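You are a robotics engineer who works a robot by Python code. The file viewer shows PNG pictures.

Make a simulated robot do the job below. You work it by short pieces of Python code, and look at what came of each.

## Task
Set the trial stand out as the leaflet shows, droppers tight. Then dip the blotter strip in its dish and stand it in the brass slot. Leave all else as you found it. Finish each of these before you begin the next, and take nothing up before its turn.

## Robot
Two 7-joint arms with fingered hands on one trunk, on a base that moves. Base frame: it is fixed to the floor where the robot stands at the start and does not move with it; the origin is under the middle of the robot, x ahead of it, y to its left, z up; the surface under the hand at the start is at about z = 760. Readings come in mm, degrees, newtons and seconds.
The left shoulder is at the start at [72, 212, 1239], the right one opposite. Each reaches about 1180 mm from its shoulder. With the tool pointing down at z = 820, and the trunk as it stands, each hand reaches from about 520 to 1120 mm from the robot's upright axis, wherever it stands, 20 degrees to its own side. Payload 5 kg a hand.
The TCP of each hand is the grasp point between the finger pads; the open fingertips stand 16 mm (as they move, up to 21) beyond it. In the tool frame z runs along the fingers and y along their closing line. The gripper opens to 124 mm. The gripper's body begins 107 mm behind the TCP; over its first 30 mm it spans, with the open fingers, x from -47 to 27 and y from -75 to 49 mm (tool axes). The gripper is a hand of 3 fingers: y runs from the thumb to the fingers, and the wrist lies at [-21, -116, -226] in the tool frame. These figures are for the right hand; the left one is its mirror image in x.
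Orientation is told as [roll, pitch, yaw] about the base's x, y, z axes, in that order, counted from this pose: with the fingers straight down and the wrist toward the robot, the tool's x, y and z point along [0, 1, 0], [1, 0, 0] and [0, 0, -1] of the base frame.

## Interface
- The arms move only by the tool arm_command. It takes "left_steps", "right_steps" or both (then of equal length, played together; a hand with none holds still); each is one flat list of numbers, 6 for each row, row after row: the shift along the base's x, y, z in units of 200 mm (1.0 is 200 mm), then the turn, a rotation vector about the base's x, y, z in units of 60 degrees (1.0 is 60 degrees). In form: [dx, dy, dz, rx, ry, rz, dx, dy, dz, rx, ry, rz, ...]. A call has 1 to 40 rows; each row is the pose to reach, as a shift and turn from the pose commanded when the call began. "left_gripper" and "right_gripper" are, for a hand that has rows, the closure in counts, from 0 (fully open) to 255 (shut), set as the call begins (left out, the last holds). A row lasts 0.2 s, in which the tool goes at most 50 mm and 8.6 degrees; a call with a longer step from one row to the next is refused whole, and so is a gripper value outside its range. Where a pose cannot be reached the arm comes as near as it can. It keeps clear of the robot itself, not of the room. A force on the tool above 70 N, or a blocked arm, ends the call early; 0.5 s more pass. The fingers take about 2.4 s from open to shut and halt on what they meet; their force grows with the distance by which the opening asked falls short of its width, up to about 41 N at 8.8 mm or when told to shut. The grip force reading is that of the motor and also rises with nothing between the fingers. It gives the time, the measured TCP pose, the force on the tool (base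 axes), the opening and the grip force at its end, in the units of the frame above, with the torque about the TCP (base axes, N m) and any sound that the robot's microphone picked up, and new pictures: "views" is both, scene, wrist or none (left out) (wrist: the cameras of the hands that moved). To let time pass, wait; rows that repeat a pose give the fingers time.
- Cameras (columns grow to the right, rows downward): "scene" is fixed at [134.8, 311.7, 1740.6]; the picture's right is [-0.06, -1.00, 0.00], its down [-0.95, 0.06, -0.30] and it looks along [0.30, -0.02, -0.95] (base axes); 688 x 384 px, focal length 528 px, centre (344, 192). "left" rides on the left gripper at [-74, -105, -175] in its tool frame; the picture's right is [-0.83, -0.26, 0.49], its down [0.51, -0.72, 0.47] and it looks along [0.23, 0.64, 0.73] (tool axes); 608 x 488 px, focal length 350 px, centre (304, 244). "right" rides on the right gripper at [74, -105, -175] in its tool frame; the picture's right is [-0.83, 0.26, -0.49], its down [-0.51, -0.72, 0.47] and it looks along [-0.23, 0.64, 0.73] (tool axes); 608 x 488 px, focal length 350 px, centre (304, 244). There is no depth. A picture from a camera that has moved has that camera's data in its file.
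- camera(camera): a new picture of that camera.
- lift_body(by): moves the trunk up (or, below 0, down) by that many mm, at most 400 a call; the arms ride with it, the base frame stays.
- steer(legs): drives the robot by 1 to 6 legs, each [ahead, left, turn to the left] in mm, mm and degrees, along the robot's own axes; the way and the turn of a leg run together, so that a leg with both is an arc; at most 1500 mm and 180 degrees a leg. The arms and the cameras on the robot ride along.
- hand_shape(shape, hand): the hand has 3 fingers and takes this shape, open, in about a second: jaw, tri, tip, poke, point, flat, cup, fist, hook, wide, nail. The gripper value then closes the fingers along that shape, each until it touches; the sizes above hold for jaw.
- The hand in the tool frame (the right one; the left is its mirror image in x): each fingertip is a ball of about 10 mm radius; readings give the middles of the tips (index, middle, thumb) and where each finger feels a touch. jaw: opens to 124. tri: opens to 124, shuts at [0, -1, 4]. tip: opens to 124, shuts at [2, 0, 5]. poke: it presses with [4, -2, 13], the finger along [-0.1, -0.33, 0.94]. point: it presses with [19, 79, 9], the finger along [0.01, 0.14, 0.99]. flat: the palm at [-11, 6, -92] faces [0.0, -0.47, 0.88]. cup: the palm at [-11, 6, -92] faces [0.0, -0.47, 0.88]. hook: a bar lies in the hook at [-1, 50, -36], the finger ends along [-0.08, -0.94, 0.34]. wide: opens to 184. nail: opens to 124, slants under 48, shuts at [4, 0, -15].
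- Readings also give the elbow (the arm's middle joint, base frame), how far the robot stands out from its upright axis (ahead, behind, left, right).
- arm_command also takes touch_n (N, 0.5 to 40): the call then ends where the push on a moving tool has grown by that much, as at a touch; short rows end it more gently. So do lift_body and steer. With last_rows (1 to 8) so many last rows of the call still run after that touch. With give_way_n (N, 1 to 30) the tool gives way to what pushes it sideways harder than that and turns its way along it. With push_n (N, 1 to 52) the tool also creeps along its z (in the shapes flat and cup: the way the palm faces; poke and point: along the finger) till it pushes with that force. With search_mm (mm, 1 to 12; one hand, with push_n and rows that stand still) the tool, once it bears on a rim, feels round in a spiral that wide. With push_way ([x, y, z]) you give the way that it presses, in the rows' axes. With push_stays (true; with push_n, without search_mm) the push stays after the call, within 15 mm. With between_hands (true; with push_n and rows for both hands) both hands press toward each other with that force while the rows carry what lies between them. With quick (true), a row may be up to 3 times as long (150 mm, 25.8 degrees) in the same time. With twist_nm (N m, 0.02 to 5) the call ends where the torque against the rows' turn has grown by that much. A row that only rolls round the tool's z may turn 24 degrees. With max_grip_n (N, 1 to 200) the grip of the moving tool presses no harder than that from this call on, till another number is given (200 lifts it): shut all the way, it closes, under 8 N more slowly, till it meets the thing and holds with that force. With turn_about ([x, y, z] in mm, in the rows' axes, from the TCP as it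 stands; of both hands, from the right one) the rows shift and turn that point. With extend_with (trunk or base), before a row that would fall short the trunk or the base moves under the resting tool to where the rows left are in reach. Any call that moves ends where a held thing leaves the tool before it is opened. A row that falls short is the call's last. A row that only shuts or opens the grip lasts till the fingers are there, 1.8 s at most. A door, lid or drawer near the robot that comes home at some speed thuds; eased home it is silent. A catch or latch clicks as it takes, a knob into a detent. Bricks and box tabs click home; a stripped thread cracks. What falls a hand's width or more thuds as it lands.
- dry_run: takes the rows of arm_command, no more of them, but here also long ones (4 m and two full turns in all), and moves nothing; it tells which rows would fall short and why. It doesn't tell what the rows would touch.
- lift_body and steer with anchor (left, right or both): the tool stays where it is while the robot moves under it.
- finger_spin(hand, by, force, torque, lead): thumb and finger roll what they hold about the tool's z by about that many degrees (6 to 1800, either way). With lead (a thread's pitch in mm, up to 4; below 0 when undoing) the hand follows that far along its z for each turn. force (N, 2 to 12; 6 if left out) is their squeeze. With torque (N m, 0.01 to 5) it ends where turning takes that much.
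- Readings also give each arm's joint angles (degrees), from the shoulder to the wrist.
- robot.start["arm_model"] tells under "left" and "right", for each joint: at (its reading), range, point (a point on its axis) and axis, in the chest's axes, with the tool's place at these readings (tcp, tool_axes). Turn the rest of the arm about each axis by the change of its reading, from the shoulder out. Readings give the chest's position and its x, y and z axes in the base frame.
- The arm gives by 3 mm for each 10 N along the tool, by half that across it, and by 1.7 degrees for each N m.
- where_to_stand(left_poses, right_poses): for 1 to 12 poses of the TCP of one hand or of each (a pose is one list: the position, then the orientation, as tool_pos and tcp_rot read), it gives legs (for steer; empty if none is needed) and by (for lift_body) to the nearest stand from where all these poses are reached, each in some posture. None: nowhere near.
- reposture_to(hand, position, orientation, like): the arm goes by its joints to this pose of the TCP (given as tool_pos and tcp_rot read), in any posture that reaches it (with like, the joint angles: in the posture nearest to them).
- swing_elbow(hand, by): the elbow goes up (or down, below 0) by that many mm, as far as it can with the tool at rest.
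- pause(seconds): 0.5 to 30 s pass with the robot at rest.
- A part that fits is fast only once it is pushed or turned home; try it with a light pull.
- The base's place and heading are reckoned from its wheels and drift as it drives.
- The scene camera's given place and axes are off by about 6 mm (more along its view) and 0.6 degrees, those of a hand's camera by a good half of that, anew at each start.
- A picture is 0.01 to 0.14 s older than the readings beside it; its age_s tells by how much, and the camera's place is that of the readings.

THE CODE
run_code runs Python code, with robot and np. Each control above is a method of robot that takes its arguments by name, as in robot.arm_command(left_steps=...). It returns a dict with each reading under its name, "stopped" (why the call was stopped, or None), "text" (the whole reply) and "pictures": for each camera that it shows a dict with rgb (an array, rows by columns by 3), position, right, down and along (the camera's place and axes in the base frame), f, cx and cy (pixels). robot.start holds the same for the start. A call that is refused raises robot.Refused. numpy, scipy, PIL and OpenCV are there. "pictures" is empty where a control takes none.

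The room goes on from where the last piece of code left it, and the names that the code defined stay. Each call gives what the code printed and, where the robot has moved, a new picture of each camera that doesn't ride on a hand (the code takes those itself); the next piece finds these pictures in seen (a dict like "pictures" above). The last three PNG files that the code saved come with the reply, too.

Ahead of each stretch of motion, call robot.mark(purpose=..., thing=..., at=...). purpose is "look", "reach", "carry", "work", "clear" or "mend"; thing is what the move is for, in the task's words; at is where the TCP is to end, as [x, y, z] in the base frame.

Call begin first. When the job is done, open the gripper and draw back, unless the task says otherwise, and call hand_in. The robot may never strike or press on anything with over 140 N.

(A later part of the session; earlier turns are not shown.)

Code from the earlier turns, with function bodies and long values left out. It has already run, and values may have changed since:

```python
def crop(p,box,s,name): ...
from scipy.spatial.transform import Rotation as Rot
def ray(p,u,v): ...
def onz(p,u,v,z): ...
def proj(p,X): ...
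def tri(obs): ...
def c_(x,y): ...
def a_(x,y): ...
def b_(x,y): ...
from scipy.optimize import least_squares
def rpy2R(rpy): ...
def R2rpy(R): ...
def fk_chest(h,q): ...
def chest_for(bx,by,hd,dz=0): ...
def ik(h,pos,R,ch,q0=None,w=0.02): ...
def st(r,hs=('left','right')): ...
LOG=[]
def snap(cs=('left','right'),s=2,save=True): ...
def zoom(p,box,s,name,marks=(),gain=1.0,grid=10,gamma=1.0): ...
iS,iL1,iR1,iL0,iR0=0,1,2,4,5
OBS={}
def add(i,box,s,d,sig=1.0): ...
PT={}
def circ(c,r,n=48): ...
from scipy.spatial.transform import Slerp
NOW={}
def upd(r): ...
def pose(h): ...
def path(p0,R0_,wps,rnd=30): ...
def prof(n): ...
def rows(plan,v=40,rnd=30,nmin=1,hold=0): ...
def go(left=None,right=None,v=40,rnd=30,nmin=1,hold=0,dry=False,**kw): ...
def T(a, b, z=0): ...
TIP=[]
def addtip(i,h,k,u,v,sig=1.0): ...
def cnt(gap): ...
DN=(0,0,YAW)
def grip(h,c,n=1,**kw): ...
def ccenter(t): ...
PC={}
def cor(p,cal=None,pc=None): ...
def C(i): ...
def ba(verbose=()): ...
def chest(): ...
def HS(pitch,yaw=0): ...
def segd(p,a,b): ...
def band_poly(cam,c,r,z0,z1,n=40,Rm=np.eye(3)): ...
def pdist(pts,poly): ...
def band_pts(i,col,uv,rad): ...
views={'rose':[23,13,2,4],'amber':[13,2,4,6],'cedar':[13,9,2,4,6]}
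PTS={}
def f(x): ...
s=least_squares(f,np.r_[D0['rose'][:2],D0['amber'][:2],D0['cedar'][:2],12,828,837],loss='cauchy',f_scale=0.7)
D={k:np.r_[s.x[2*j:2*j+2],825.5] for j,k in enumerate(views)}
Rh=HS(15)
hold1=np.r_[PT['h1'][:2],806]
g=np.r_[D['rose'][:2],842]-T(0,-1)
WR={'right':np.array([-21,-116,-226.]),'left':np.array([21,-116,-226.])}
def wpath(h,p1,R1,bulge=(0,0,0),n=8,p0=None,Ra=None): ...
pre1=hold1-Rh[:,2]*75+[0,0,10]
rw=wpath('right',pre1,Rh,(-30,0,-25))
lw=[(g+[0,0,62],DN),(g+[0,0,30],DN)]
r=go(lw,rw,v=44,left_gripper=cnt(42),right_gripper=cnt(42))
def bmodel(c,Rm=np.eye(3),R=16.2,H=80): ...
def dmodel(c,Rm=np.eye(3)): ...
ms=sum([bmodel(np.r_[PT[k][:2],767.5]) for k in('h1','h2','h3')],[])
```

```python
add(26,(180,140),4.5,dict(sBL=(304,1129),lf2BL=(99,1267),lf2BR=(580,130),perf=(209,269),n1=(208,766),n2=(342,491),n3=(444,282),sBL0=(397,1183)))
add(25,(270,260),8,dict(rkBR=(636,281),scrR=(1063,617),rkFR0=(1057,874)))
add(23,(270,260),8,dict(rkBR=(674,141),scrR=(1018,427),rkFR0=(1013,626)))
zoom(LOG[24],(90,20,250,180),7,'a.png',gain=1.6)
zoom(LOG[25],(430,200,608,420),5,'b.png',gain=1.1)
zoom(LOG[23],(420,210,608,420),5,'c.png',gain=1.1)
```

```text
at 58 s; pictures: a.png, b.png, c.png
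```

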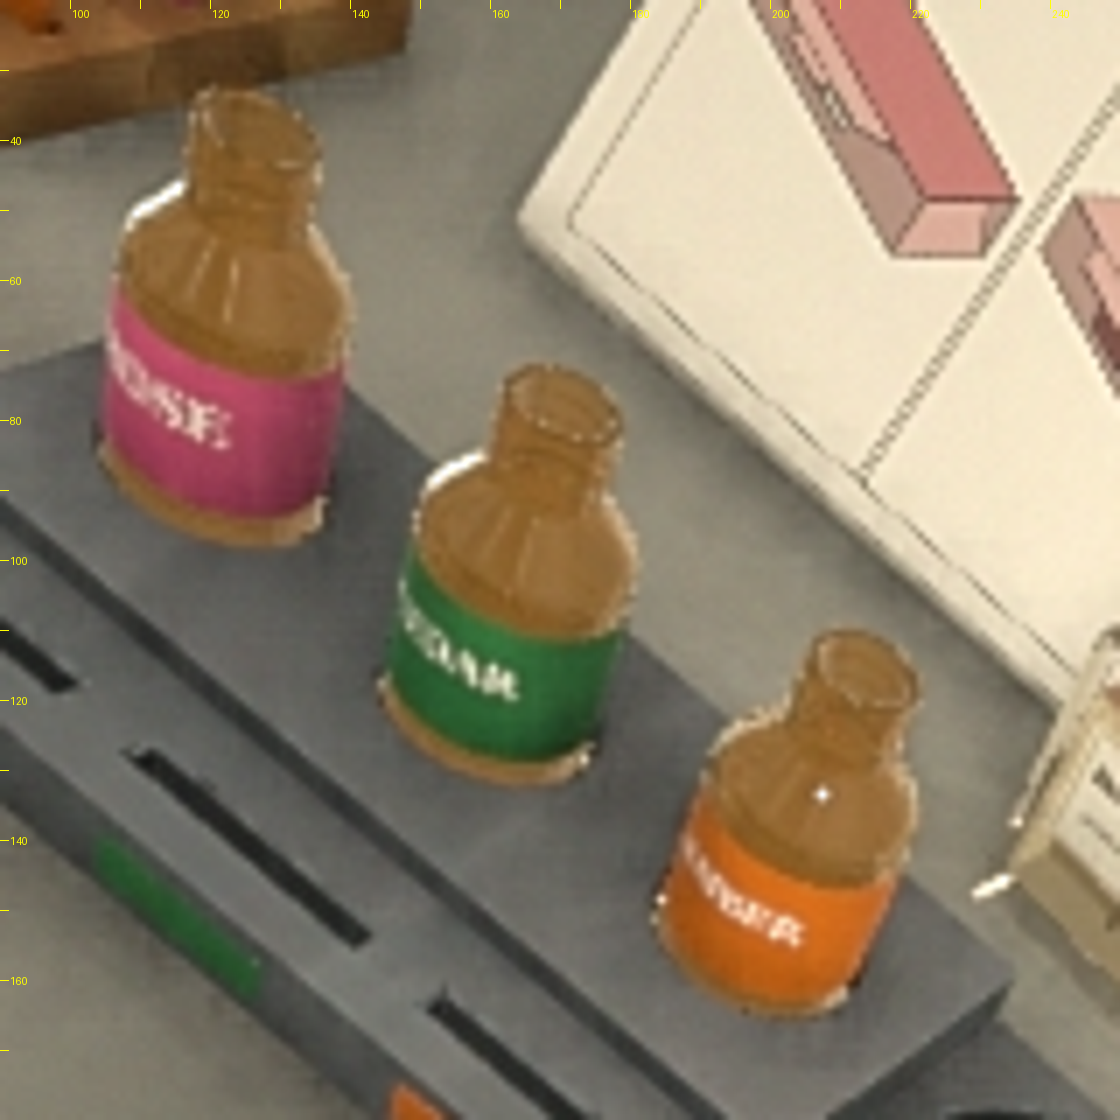

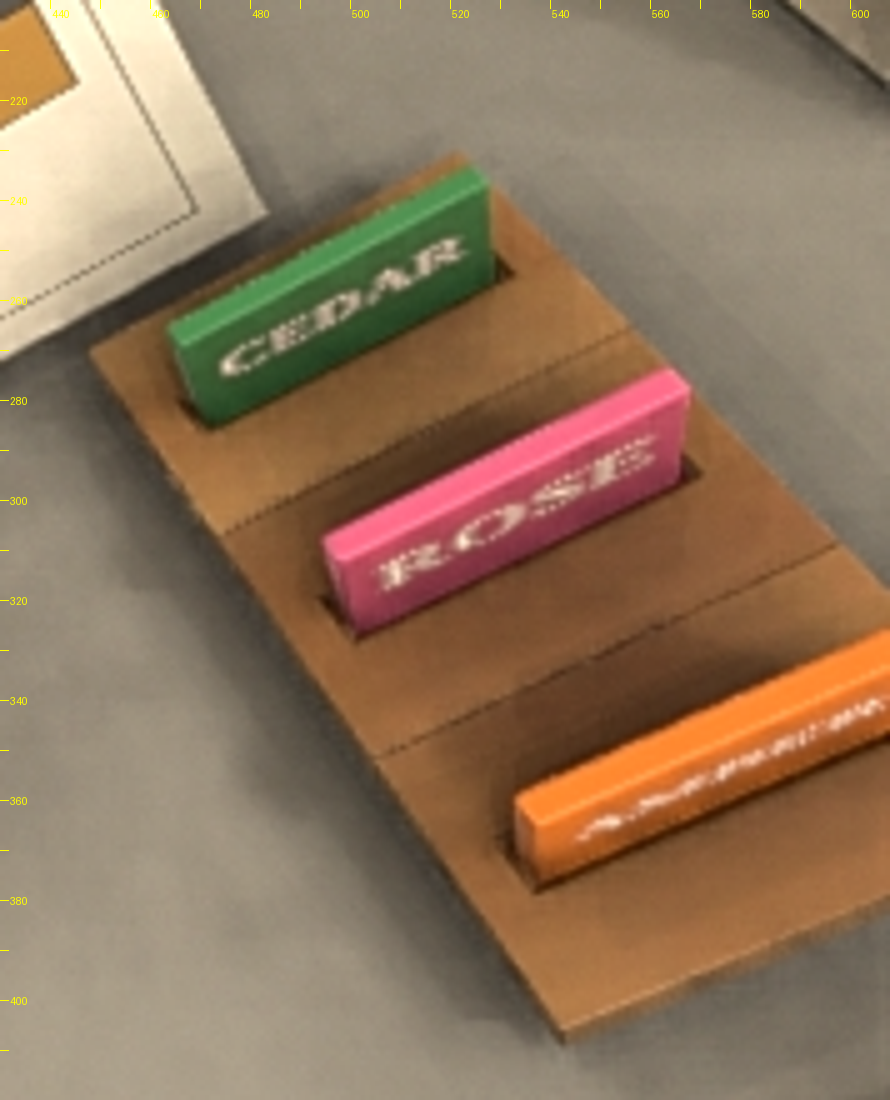

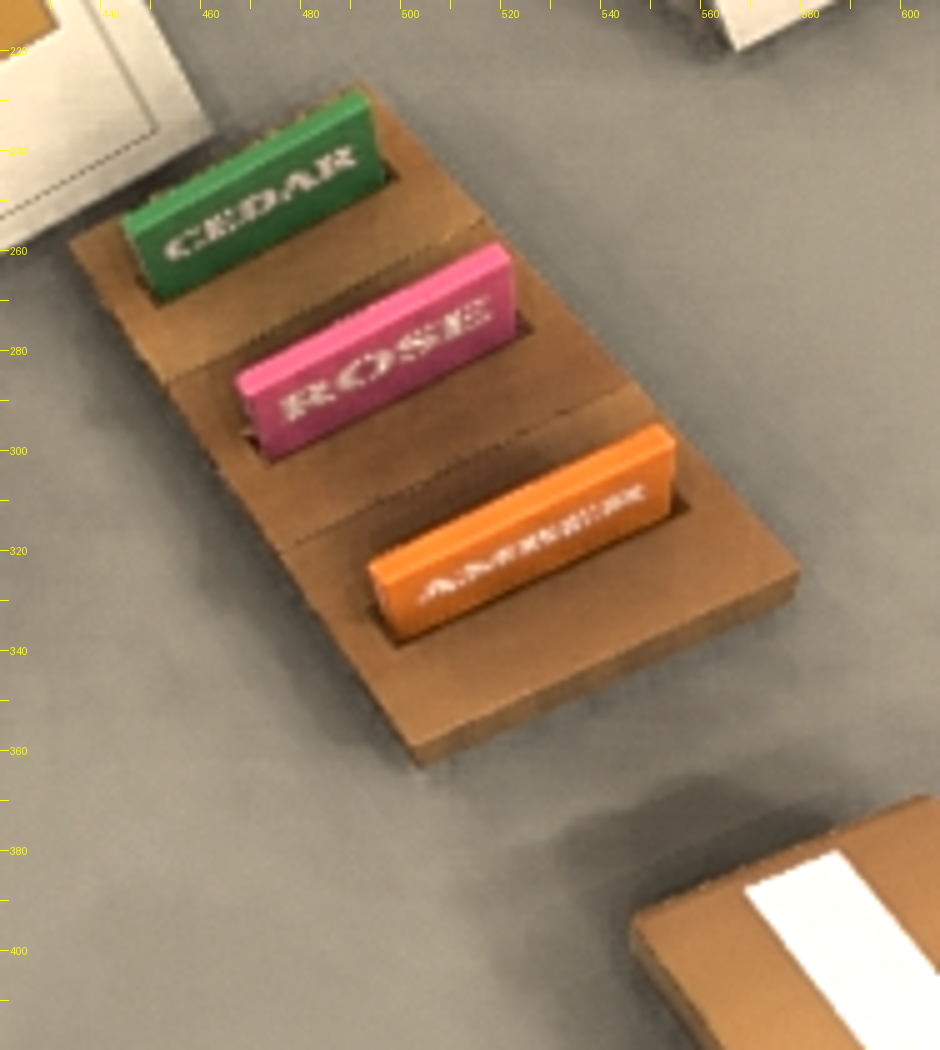

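```python
add(7,(90,20),7,dict(n1=(258,129),n2=(563,404),n3=(864,671)))   # right hand stood still from picture 7 to 24
add(25,(430,200),5,dict(tCl=(172,335),tCr=(481,175),tRl=(329,549),tRr=(680,379),tAl=(525,811),trBL=(89,352),trFL0=(567,1046)))
add(23,(420,210),5,dict(tCl=(128,224),tCr=(366,95),tRl=(242,384),tRr=(504,250),tAl=(375,575),tAr=(668,433),trBL=(68,242),trFL0=(421,769),trFR0=(793,601),blFL=(632,921),blFR=(927,795),stFL=(743,888),stFR=(838,850),lf2BL=(737,50)))
add(iL0,(290,110),3.5,dict(trBL=(689,232),trFL0=(994,487)))
OBS.pop('sBL0')
ba(['h1','h2','h3','n1','n2','n3','s1l','s1r','s2l','s2r','s3l','s3r','cA','rkBL','rkBR','brs','sBL','lf2BL','perf','tCl','tCr','tRl','tRr','tAl','tAr','stFL','stFR','stNL','stNR'])
print({i:np.round(v,2).tolist() for i,v in PC.items()})
for i,w,u,v,s_ in TIP: print(proj(cor(LOG[i]),w),u,v)
PTS['rose',25]=band_pts(25,'rose',(330,330),30); views['rose'].append(25)
s=least_squares(f,s.x,loss='cauchy',f_scale=0.7); print(s.x)
```

```text
scene [-0.45, 2.35, -10.72, 0.08, -0.13, -0.38] sd [2.81, 3.65, 1.53, 0.2, 0.15, 0.07]
left [1.68, 3.77, 5.08, 0.02, 0.0, -0.13] sd [0.78, 0.75, 1.24, 0.13, 0.12, 0.09]
right [3.18, 6.68, -2.13, -0.34, -0.09, 0.18] sd [0.8, 0.87, 1.3, 0.13, 0.12, 0.11]
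drift [-2.63, 2.84, 0.05] sd [1.0, 1.39, 0.12]
cA [457.9 419.5 762.5] {0: 0.4, 2: 0.2, 4: 0.2, 1: 0.1, 10: 0.6, 13: 0.0}
rkBL [563.9 501.1 826.9] {0: 0.2, 4: 0.3, 1: 0.1, 6: 0.5, 8: 0.7, 13: 0.5, 18: 0.2}
rkBR [579.8 368.8 827.1] {0: 0.4, 2: 0.2, 4: 0.4, 25: 0.4, 23: 0.2}
stFL [459.  261.6 791.3] {0: 0.3, 2: 0.2, 7: 0.7, 10: 0.1, 23: 0.4}
stFR [460.4 249.3 791.3] {0: 0.4, 2: 0.3, 7: 0.2, 10: 0.3, 23: 0.0}
stNL [373.8 251.4 791.3] {0: 0.4, 2: 0.2}
stNR [375.8 239.1 791.3] {0: 0.3, 2: 0.2}
sBL [492.9 161.5 786.2] {0: 0.5, 2: 1.2, 7: 0.3, 26: 0.3}
h1 [461.  127.9 786. ] {0: 0.2, 2: 0.2, 7: 0.3}
lf2BL [584.2 188.2 764.6] {0: 0.3, 2: 0.7, 5: 0.2, 7: 0.2, 26: 0.1, 23: 0.4}
tCl [579.5 291.4 801.4] {0: 0.5, 2: 0.4, 4: 0.3, 25: 0.2, 23: 0.1}
tCr [583.8 248.4 802. ] {0: 0.3, 2: 0.6, 4: 0.4, 25: 0.2, 23: 0.4}
tRl [544.5 287.3 801.7] {0: 0.6, 2: 0.4, 4: 0.2, 25: 0.3, 23: 0.2}
tRr [549.2 244.  802. ] {0: 0.4, 2: 0.4, 4: 0.2, 25: 0.2, 23: 0.1}
tAl [509.4 283.3 802.6] {0: 0.9, 2: 0.4, 4: 0.5, 25: 0.2, 23: 0.6}
tAr [514.2 240.  802.9] {0: 0.2, 2: 0.6, 7: 0.3, 23: 0.1}
s1l [407.6 144.7 779.4] {0: 0.2, 2: 0.1, 7: 0.6, 10: 0.3}
s3r [426.  -20.3 779.6] {0: 0.2, 2: 0.2, 7: 0.5, 10: 0.3, 21: 0.2}
perf [560.7 -15.2 871.3] {0: 0.3, 5: 0.4, 7: 0.5, 10: 0.3, 21: 0.4, 26: 0.3}
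h2 [467.6  68.2 785.9] {7: 0.4, 0: 0.3, 10: 0.2}
s1r [412.5  98.9 779.7] {7: 0.7, 0: 0.3, 10: 0.2}
s2l [414.3  85.5 779.2] {7: 0.3, 0: 0.3, 10: 0.5, 21: 0.4}
s2r [418.8  39.4 779.9] {7: 0.7, 0: 0.2, 10: 0.5, 21: 0.7}
h3 [474.2   8.3 786. ] {7: 0.2, 0: 0.4, 10: 0.2}
s3l [421.1  25.6 779.3] {7: 0.8, 0: 0.4, 10: 0.2, 21: 0.1}
brs [432.5 -68.5 779.7] {7: 0.5, 0: 0.3, 2: 0.5, 21: 0.3}
n1 [461.6 128.2 850. ] {26: 0.2, 7: 0.2}
n2 [467.7  68.1 849.8] {26: 0.1, 7: 0.1}
n3 [474.7   8.1 849.3] {26: 0.1, 7: 0.1}
{1: [0.0, 0.08, 0.34, -0.01, -0.06, 0.04], 2: [-0.36, -0.58, -0.21, 0.07, -0.02, 0.1], 4: [-0.13, 0.53, -0.0, 0.01, -0.03, 0.05], 5: [0.08, -0.47, 0.12, -0.08, 0.03, -0.06], 6: [0.38, -1.04, -0.78, -0.04, -0.04, -0.06], 7: [-0.15, 0.29, 0.18, 0.17, 0.07, -0.03], 8: [-0.22, -0.65, 0.24, 0.02, -0.06, 0.03], 10: [0.11, 0.58, 0.15, 0.05, -0.07, -0.07], 13: [0.19, 0.3, 0.83, -0.1, 0.0, -0.04], 18: [-0.07, 0.28, 0.08, 0.01, 0.06, -0.03], 21: [0.27, -0.36, -0.06, -0.0, 0.07, -0.0], 23: [0.34, 0.13, -0.59, 0.05, 0.04, 0.1], 25: [-0.3, 0.57, 0.09, 0.01, 0.01, 0.0], 26: [-0.05, 0.16, -0.49, 0.05, 0.08, 0.0]}
[297.3 260.4] 296.2857142857143 259.7142857142857
[316.4 218.7] 317.0 219.33333333333334
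[557.3 387.7 551.7 431.6 546.5 477.6  11.5 831.3 842.3]
at 58 s; pictures: none, as the robot has not moved
```

```python
def holdpose(n): return np.r_[n[:2],810]-Rh@[0.8,-0.5,6.0]
hold1=holdpose(PT['n1'])
g=np.array([558.9,388.9,843.3])
robot.mark(purpose='reach',thing='rose dropper and rose bottle',at=g.tolist())
r=go([(g,DN)],[(hold1-Rh[:,2]*35,Rh),(hold1,Rh)],v=14,rnd=15,touch_n=6)
print(hold1)
o=snap()
```

```text
t 61.3 stopped None
left [557.5, 390.8, 843.8] [0.0, 0.0, 6.4] F [0.5, -0.1, -0.8] T [-0.01, 0.04, -0.04] gap 42.8 gf 0.0 q [78.7, 42.1, -57.1, 98.7, 36.4, -72.6, 48.2]
right [453.3, 126.2, 810.9] [75.3, -0.1, -83.4] F [0.5, -0.4, -1.0] T [-0.05, -0.04, -0.03] gap 39.5 gf 0.0 q [36.1, 9.7, -46.4, 105.3, -64.6, -90.2, 156.6]
[455.6 127.  810.8]
left idx 27
right idx 28
at 61 s; pictures: scene, left.png, right.png
```

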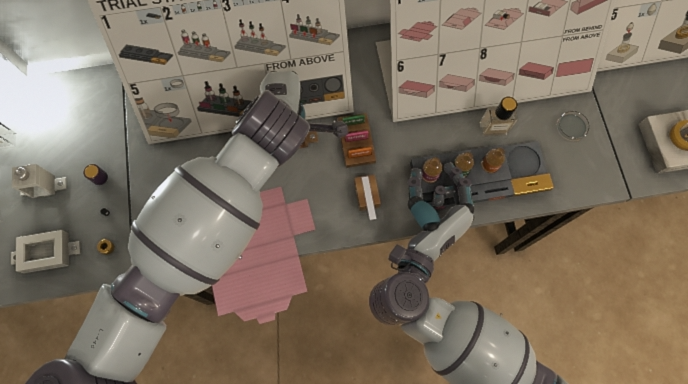

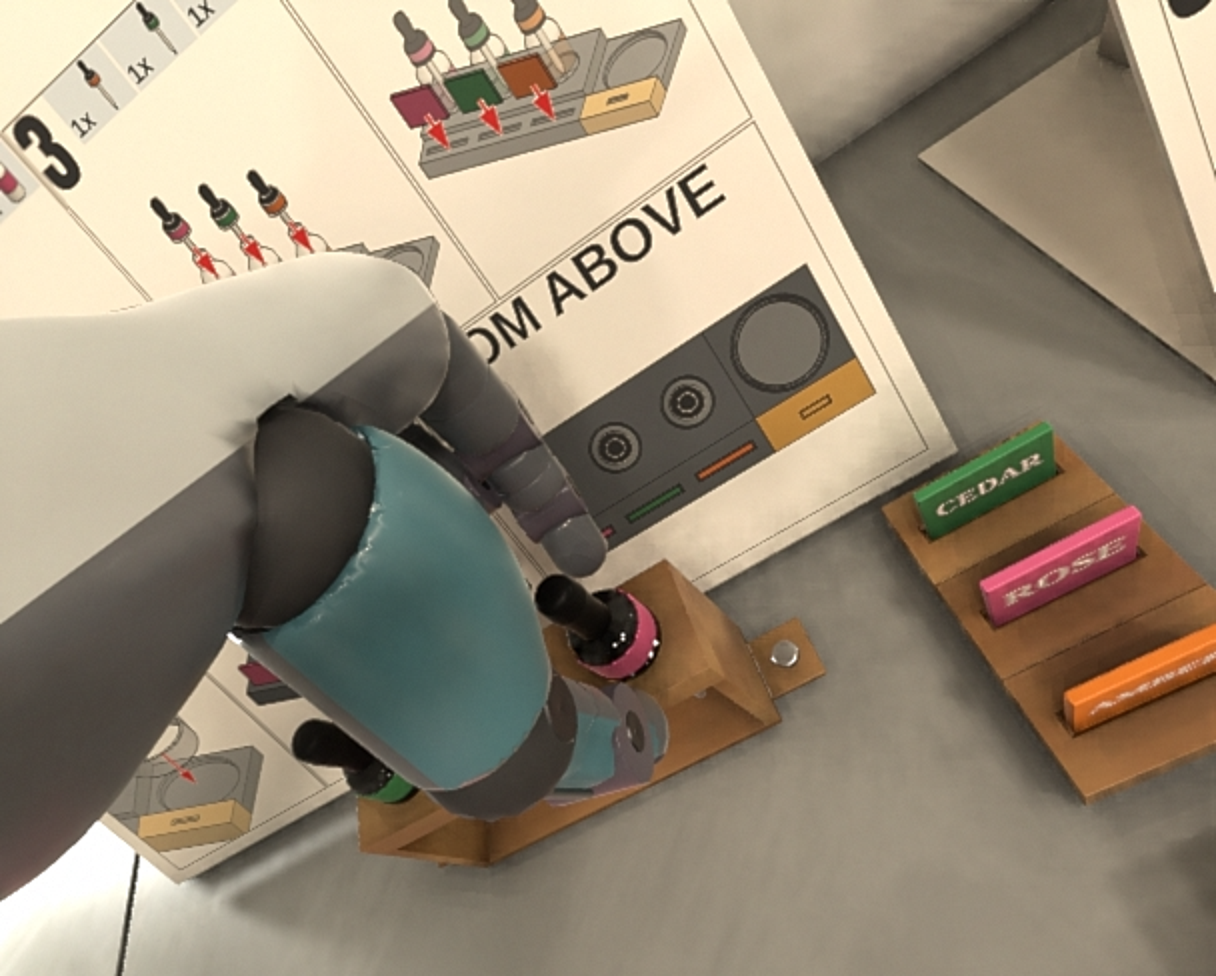

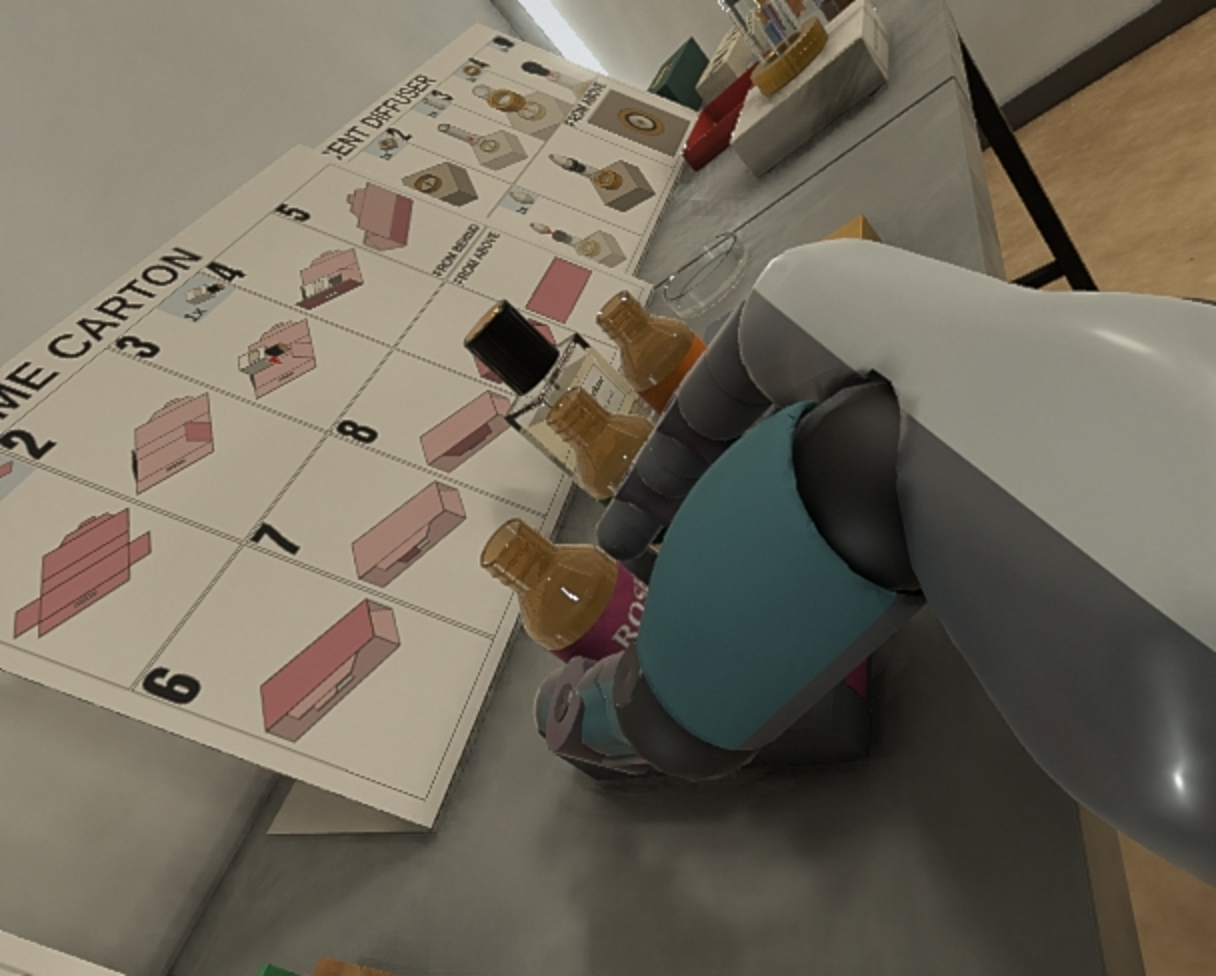

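```python
def fit_band(i,k,guess,z0,z1,rad=None,r_=11.5):
    cam=C(i);uv=proj(cam,np.r_[guess[:2],(z0+z1)/2]); rad=rad or int(350*20/((np.r_[guess[:2],z0]-cam['position'])@cam['along'])*1.2)
    pts=band_pts(i,k,uv,rad)
    s=least_squares(lambda x:pdist(pts,band_poly(cam,np.r_[x,0],r_,z0,z1)),np.array(guess[:2],float),loss='cauchy',f_scale=0.7)
    return s.x,np.median(s.fun)
def intool(h,X):
    p,Rm=pose(h); return Rm.T@(np.array(X)-p)
for z0 in(829.6,831.3):
    c,e=fit_band(27,'rose',D['rose'],z0,z0+11); print(c,e,intool('left',np.r_[c,z0+5.5]))
print(NOW['left_fingertips'],NOW['right_fingertips'])
print('bottle in right tool',intool('right',np.r_[PT['n1'][:2],810]))
ms=sum([bmodel(np.r_[PT[k][:2],769.7]) for k in('n1','n2','n3')],[])
zoom(LOG[28],(220,130,380,390),4.5,'b.png',[proj(C(28),m) for m in ms],gain=1.4)
zoom(LOG[27],(250,250,400,390),7,'a.png',[proj(C(27),m) for m in dmodel(np.r_[c,828.3])],gain=1.2)
```

```text
[557.5 388.2] 0.39473567242019686 [-2.6 -0.3  8.7]
[556.6 387.5] 0.35792978511934453 [-3.2 -1.2  7. ]
[[-1.1, 30.7, 4.9], [13.0, -3.7, -56.5], [-0.3, -32.1, 2.4]] [[1.5, 31.0, 5.1], [-12.4, -3.4, -56.8], [0.0, -32.1, 3.9]]
bottle in right tool [ 1.3 -1.1  8.4]
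at 61 s; pictures: b.png, a.png
```

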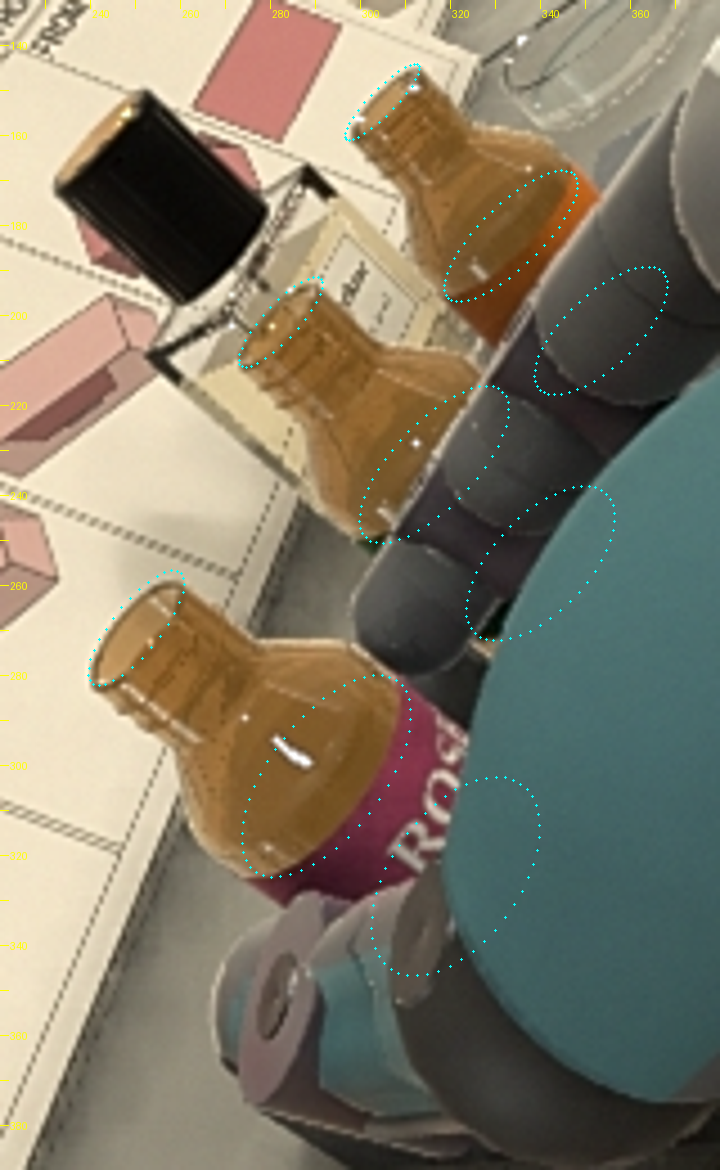

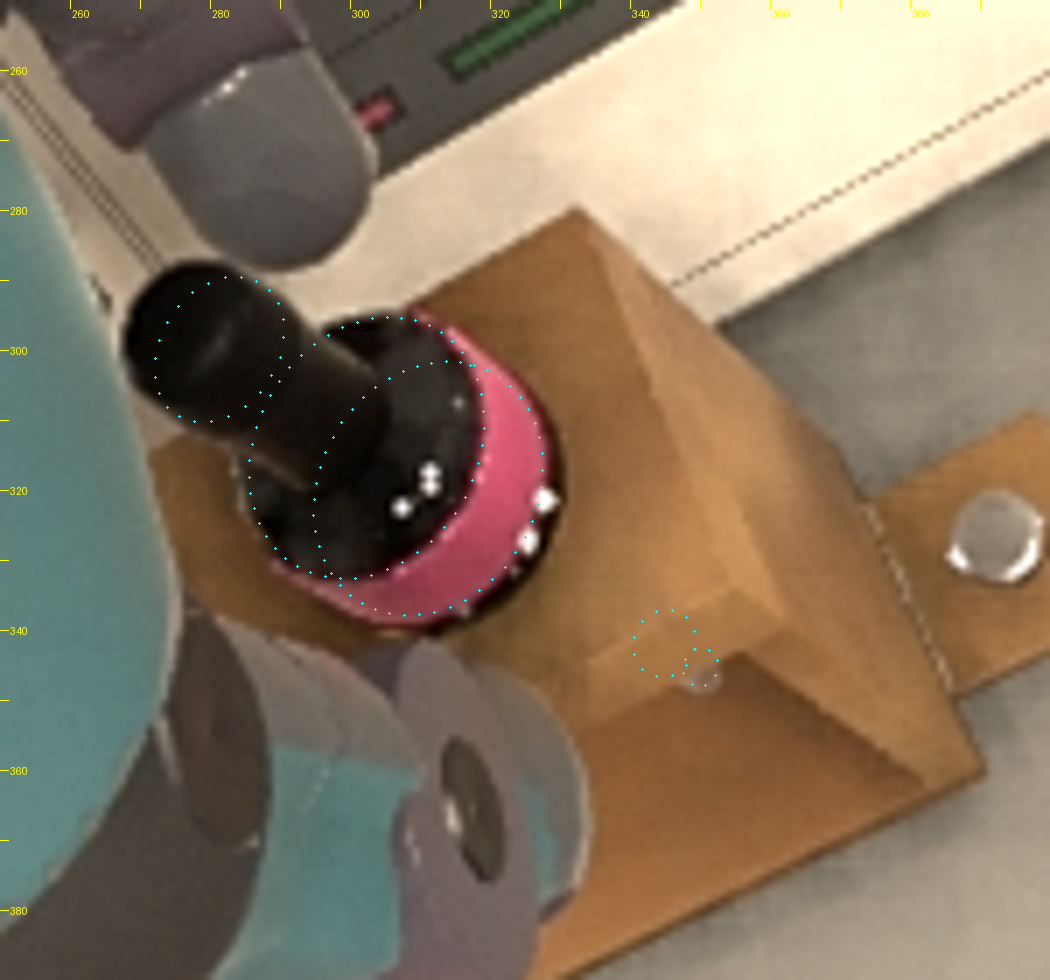

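```python
def shift(h,d,n=1,**kw):
    d=np.array(d,float); r=upd(robot.arm_command(**{h+'_steps':[float(x) for x in np.r_[d/200,0,0,0]]*n},**kw)); st(r,(h,)); print(r[h+'_fingertips'],r.get(h+'_touch'),[l for l in r['text'].split('\n') if 'sound' in l or 'heard' in l]); return r
robot.mark(purpose='reach',thing='rose bottle',at=(pose('right')[0]+T(2.5,0)).tolist())
r=shift('right',T(2.5,0.3),n=4,right_gripper=255,max_grip_n=20)
robot.mark(purpose='reach',thing='rose dropper',at=(pose('left')[0]+T(0,-2)).tolist())
r=shift('left',T(0,-2,-0.5),n=5,left_gripper=255,max_grip_n=9)
o=snap()
```

```text
t 62.5 stopped None
right [456.7, 127.9, 810.7] [75.3, -0.1, -83.4] F [0.1, 0.3, 0.1] T [0.01, 0.03, -0.03] gap 25.7 gf 20.5 q [36.2, 9.5, -46.3, 105.0, -64.5, -90.1, 156.6]
[[2.2, 22.7, 5.5], [-12.7, -4.6, -62.9], [0.1, -25.0, 3.9]] [[0.9, 16.0, 3.4], None, [0.0, -16.7, 5.9]] []
t 64.1 stopped None
left [558.0, 387.7, 844.3] [-0.1, 0.0, 6.4] F [-0.3, 0.1, -0.3] T [0.01, 0.01, 0.01] gap 20.6 gf 8.8 q [78.8, 41.9, -57.1, 98.8, 36.3, -72.8, 48.3]
[[-2.4, 18.9, 5.1], [12.2, -5.8, -58.7], [0.2, -19.9, 3.1]] [[-0.4, 12.6, 3.9], None, [-0.2, -11.5, 2.6]] []
left idx 29
right idx 30
at 64 s; pictures: scene, left.png, right.png
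```

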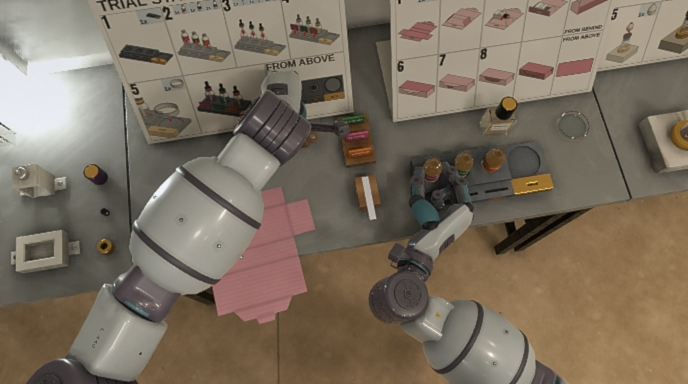

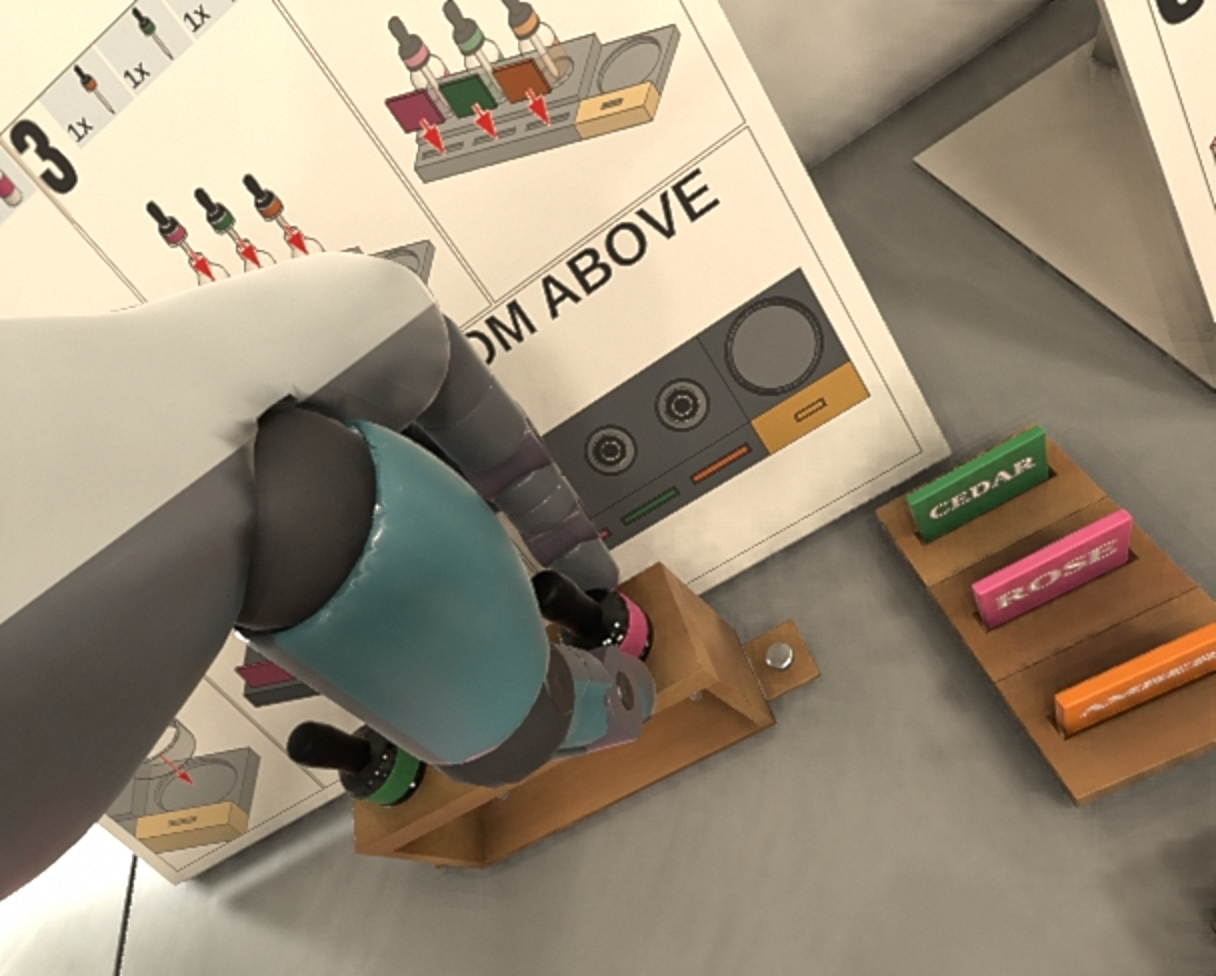

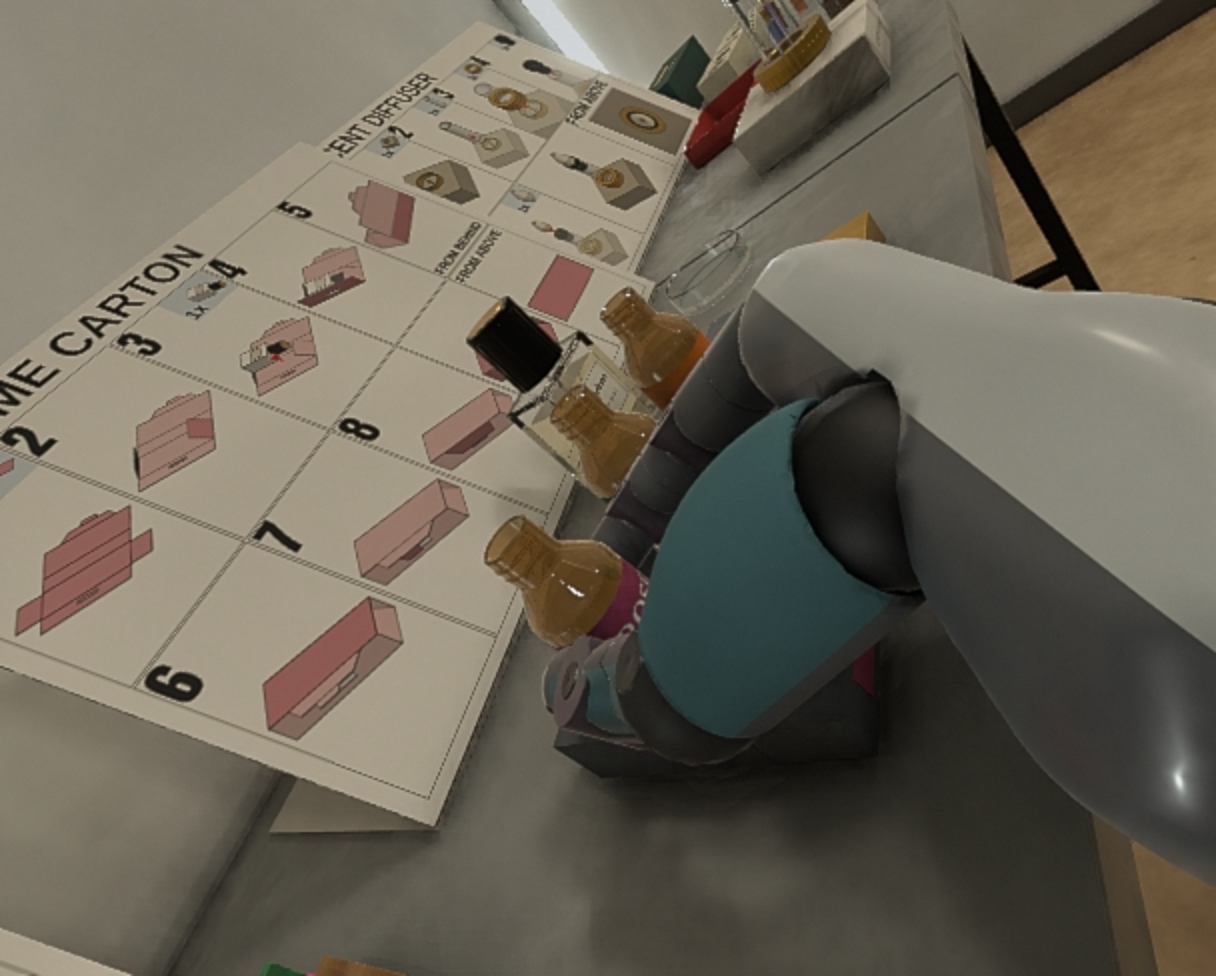

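```python
p,_=pose('left')
tgt=np.r_[PT['n1'][:2],934]-T(0.5,-0.5)
lw=[(p+[0,0,100],DN),(tgt+[8,25,14],DN),(tgt,DN)]
go(lw,dry=True)
robot.mark(purpose='carry',thing='rose dropper',at=[tgt[0],tgt[1],858])
r=go(lw,v=36,rnd=22)
o=snap()
```

```text
every row is in reach
left fingertips at the last pose, as now bent (base frame): [[481.0, 130.0, 929.0], [455.0, 142.0, 993.0], [442.0, 127.0, 931.0]]
t 67.3 stopped None
left [461.9, 129.9, 933.8] [0.0, -0.1, 6.4] F [-0.1, 0.9, -0.3] T [0.01, 0.03, 0.0] gap 20.7 gf 9.0 q [85.4, 23.2, -64.5, 113.0, 29.6, -99.8, 68.4]
  > left_touch: [[-2.1, 11.6, 3.9], -, [0.0, -12.5, 3.5]]
  > right_touch: [[1.7, 16.0, 4.0], -, [1.4, -18.2, 6.4]]
left idx 31
right idx 32
at 67 s; pictures: scene, left.png, right.png
```

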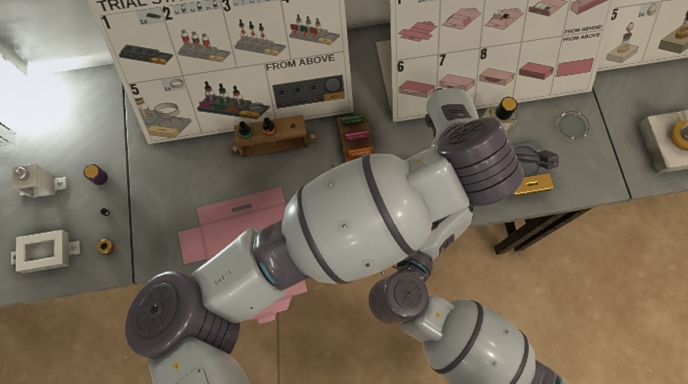

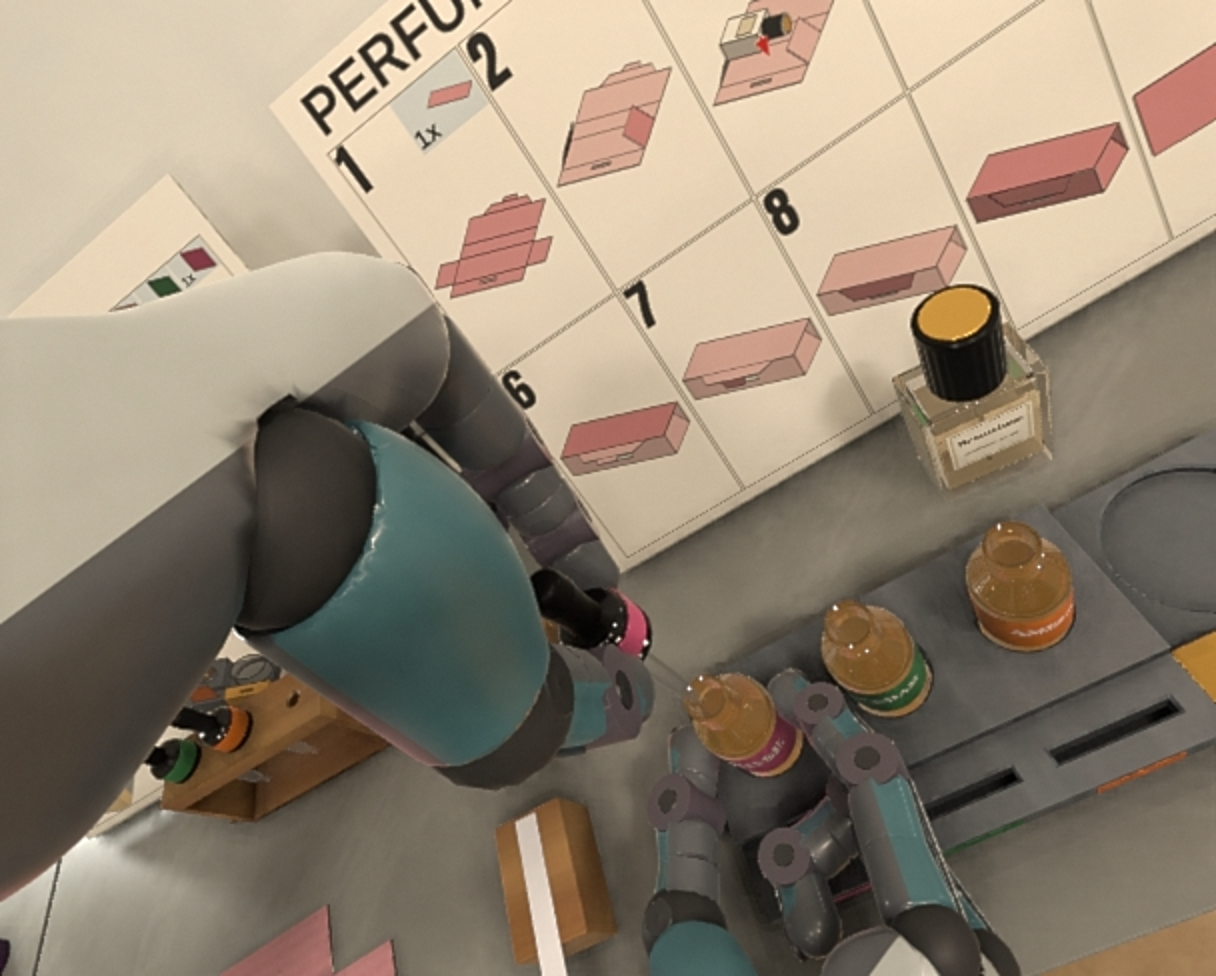

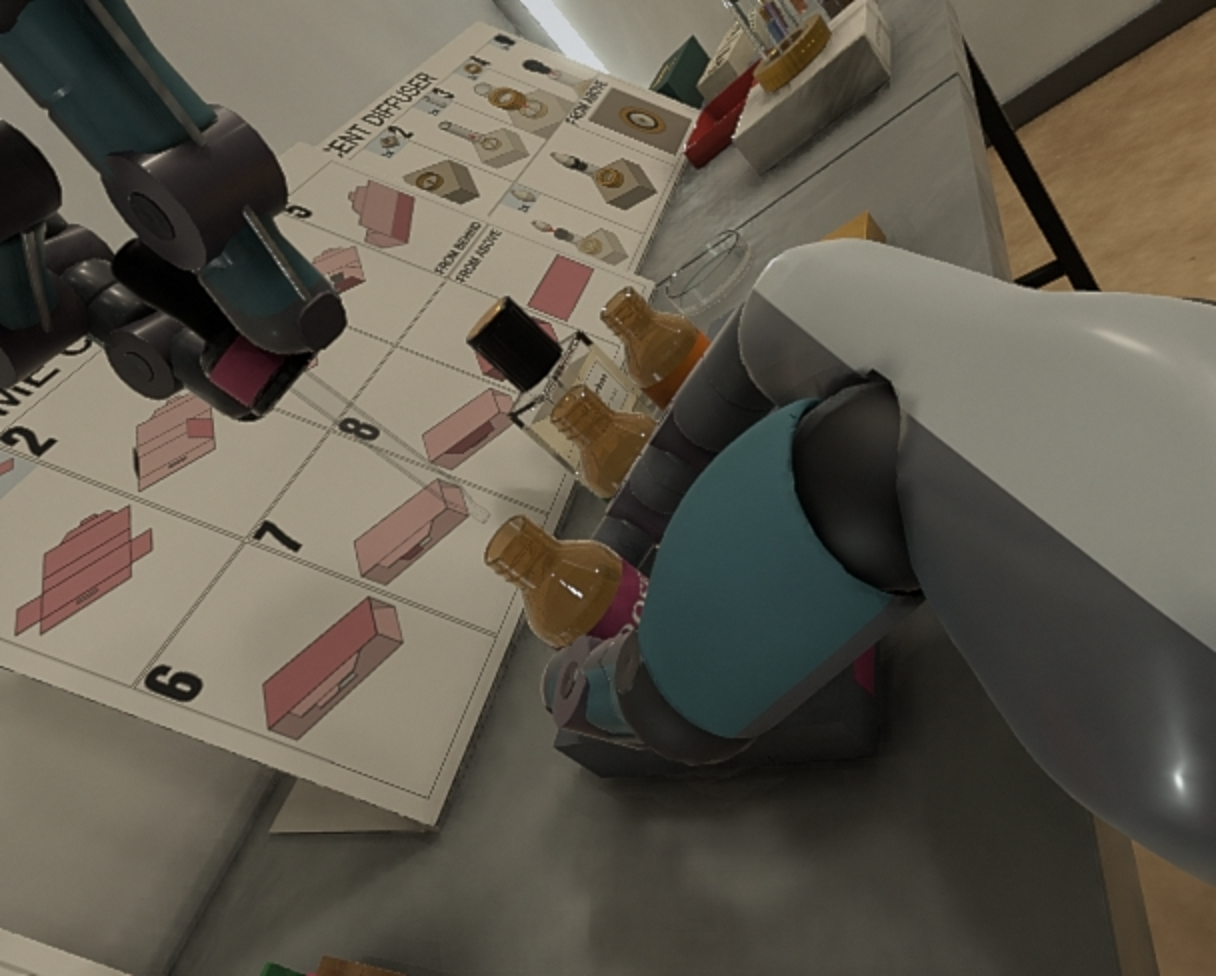

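```python
p,Rm=pose('left')
cap=p+Rm@[-0.8,0,16.3]
ms=dmodel(cap)+[circ(PT['n1'],9,32)]
zoom(LOG[31],(280,280,420,400),9,'a.png',[proj(C(31),m) for m in ms],gain=1.2)
zoom(LOG[32],(90,150,300,320),6,'b.png',[proj(C(32),m) for m in ms],gain=1.5)
```

```text
at 67 s; pictures: a.png, b.png
```

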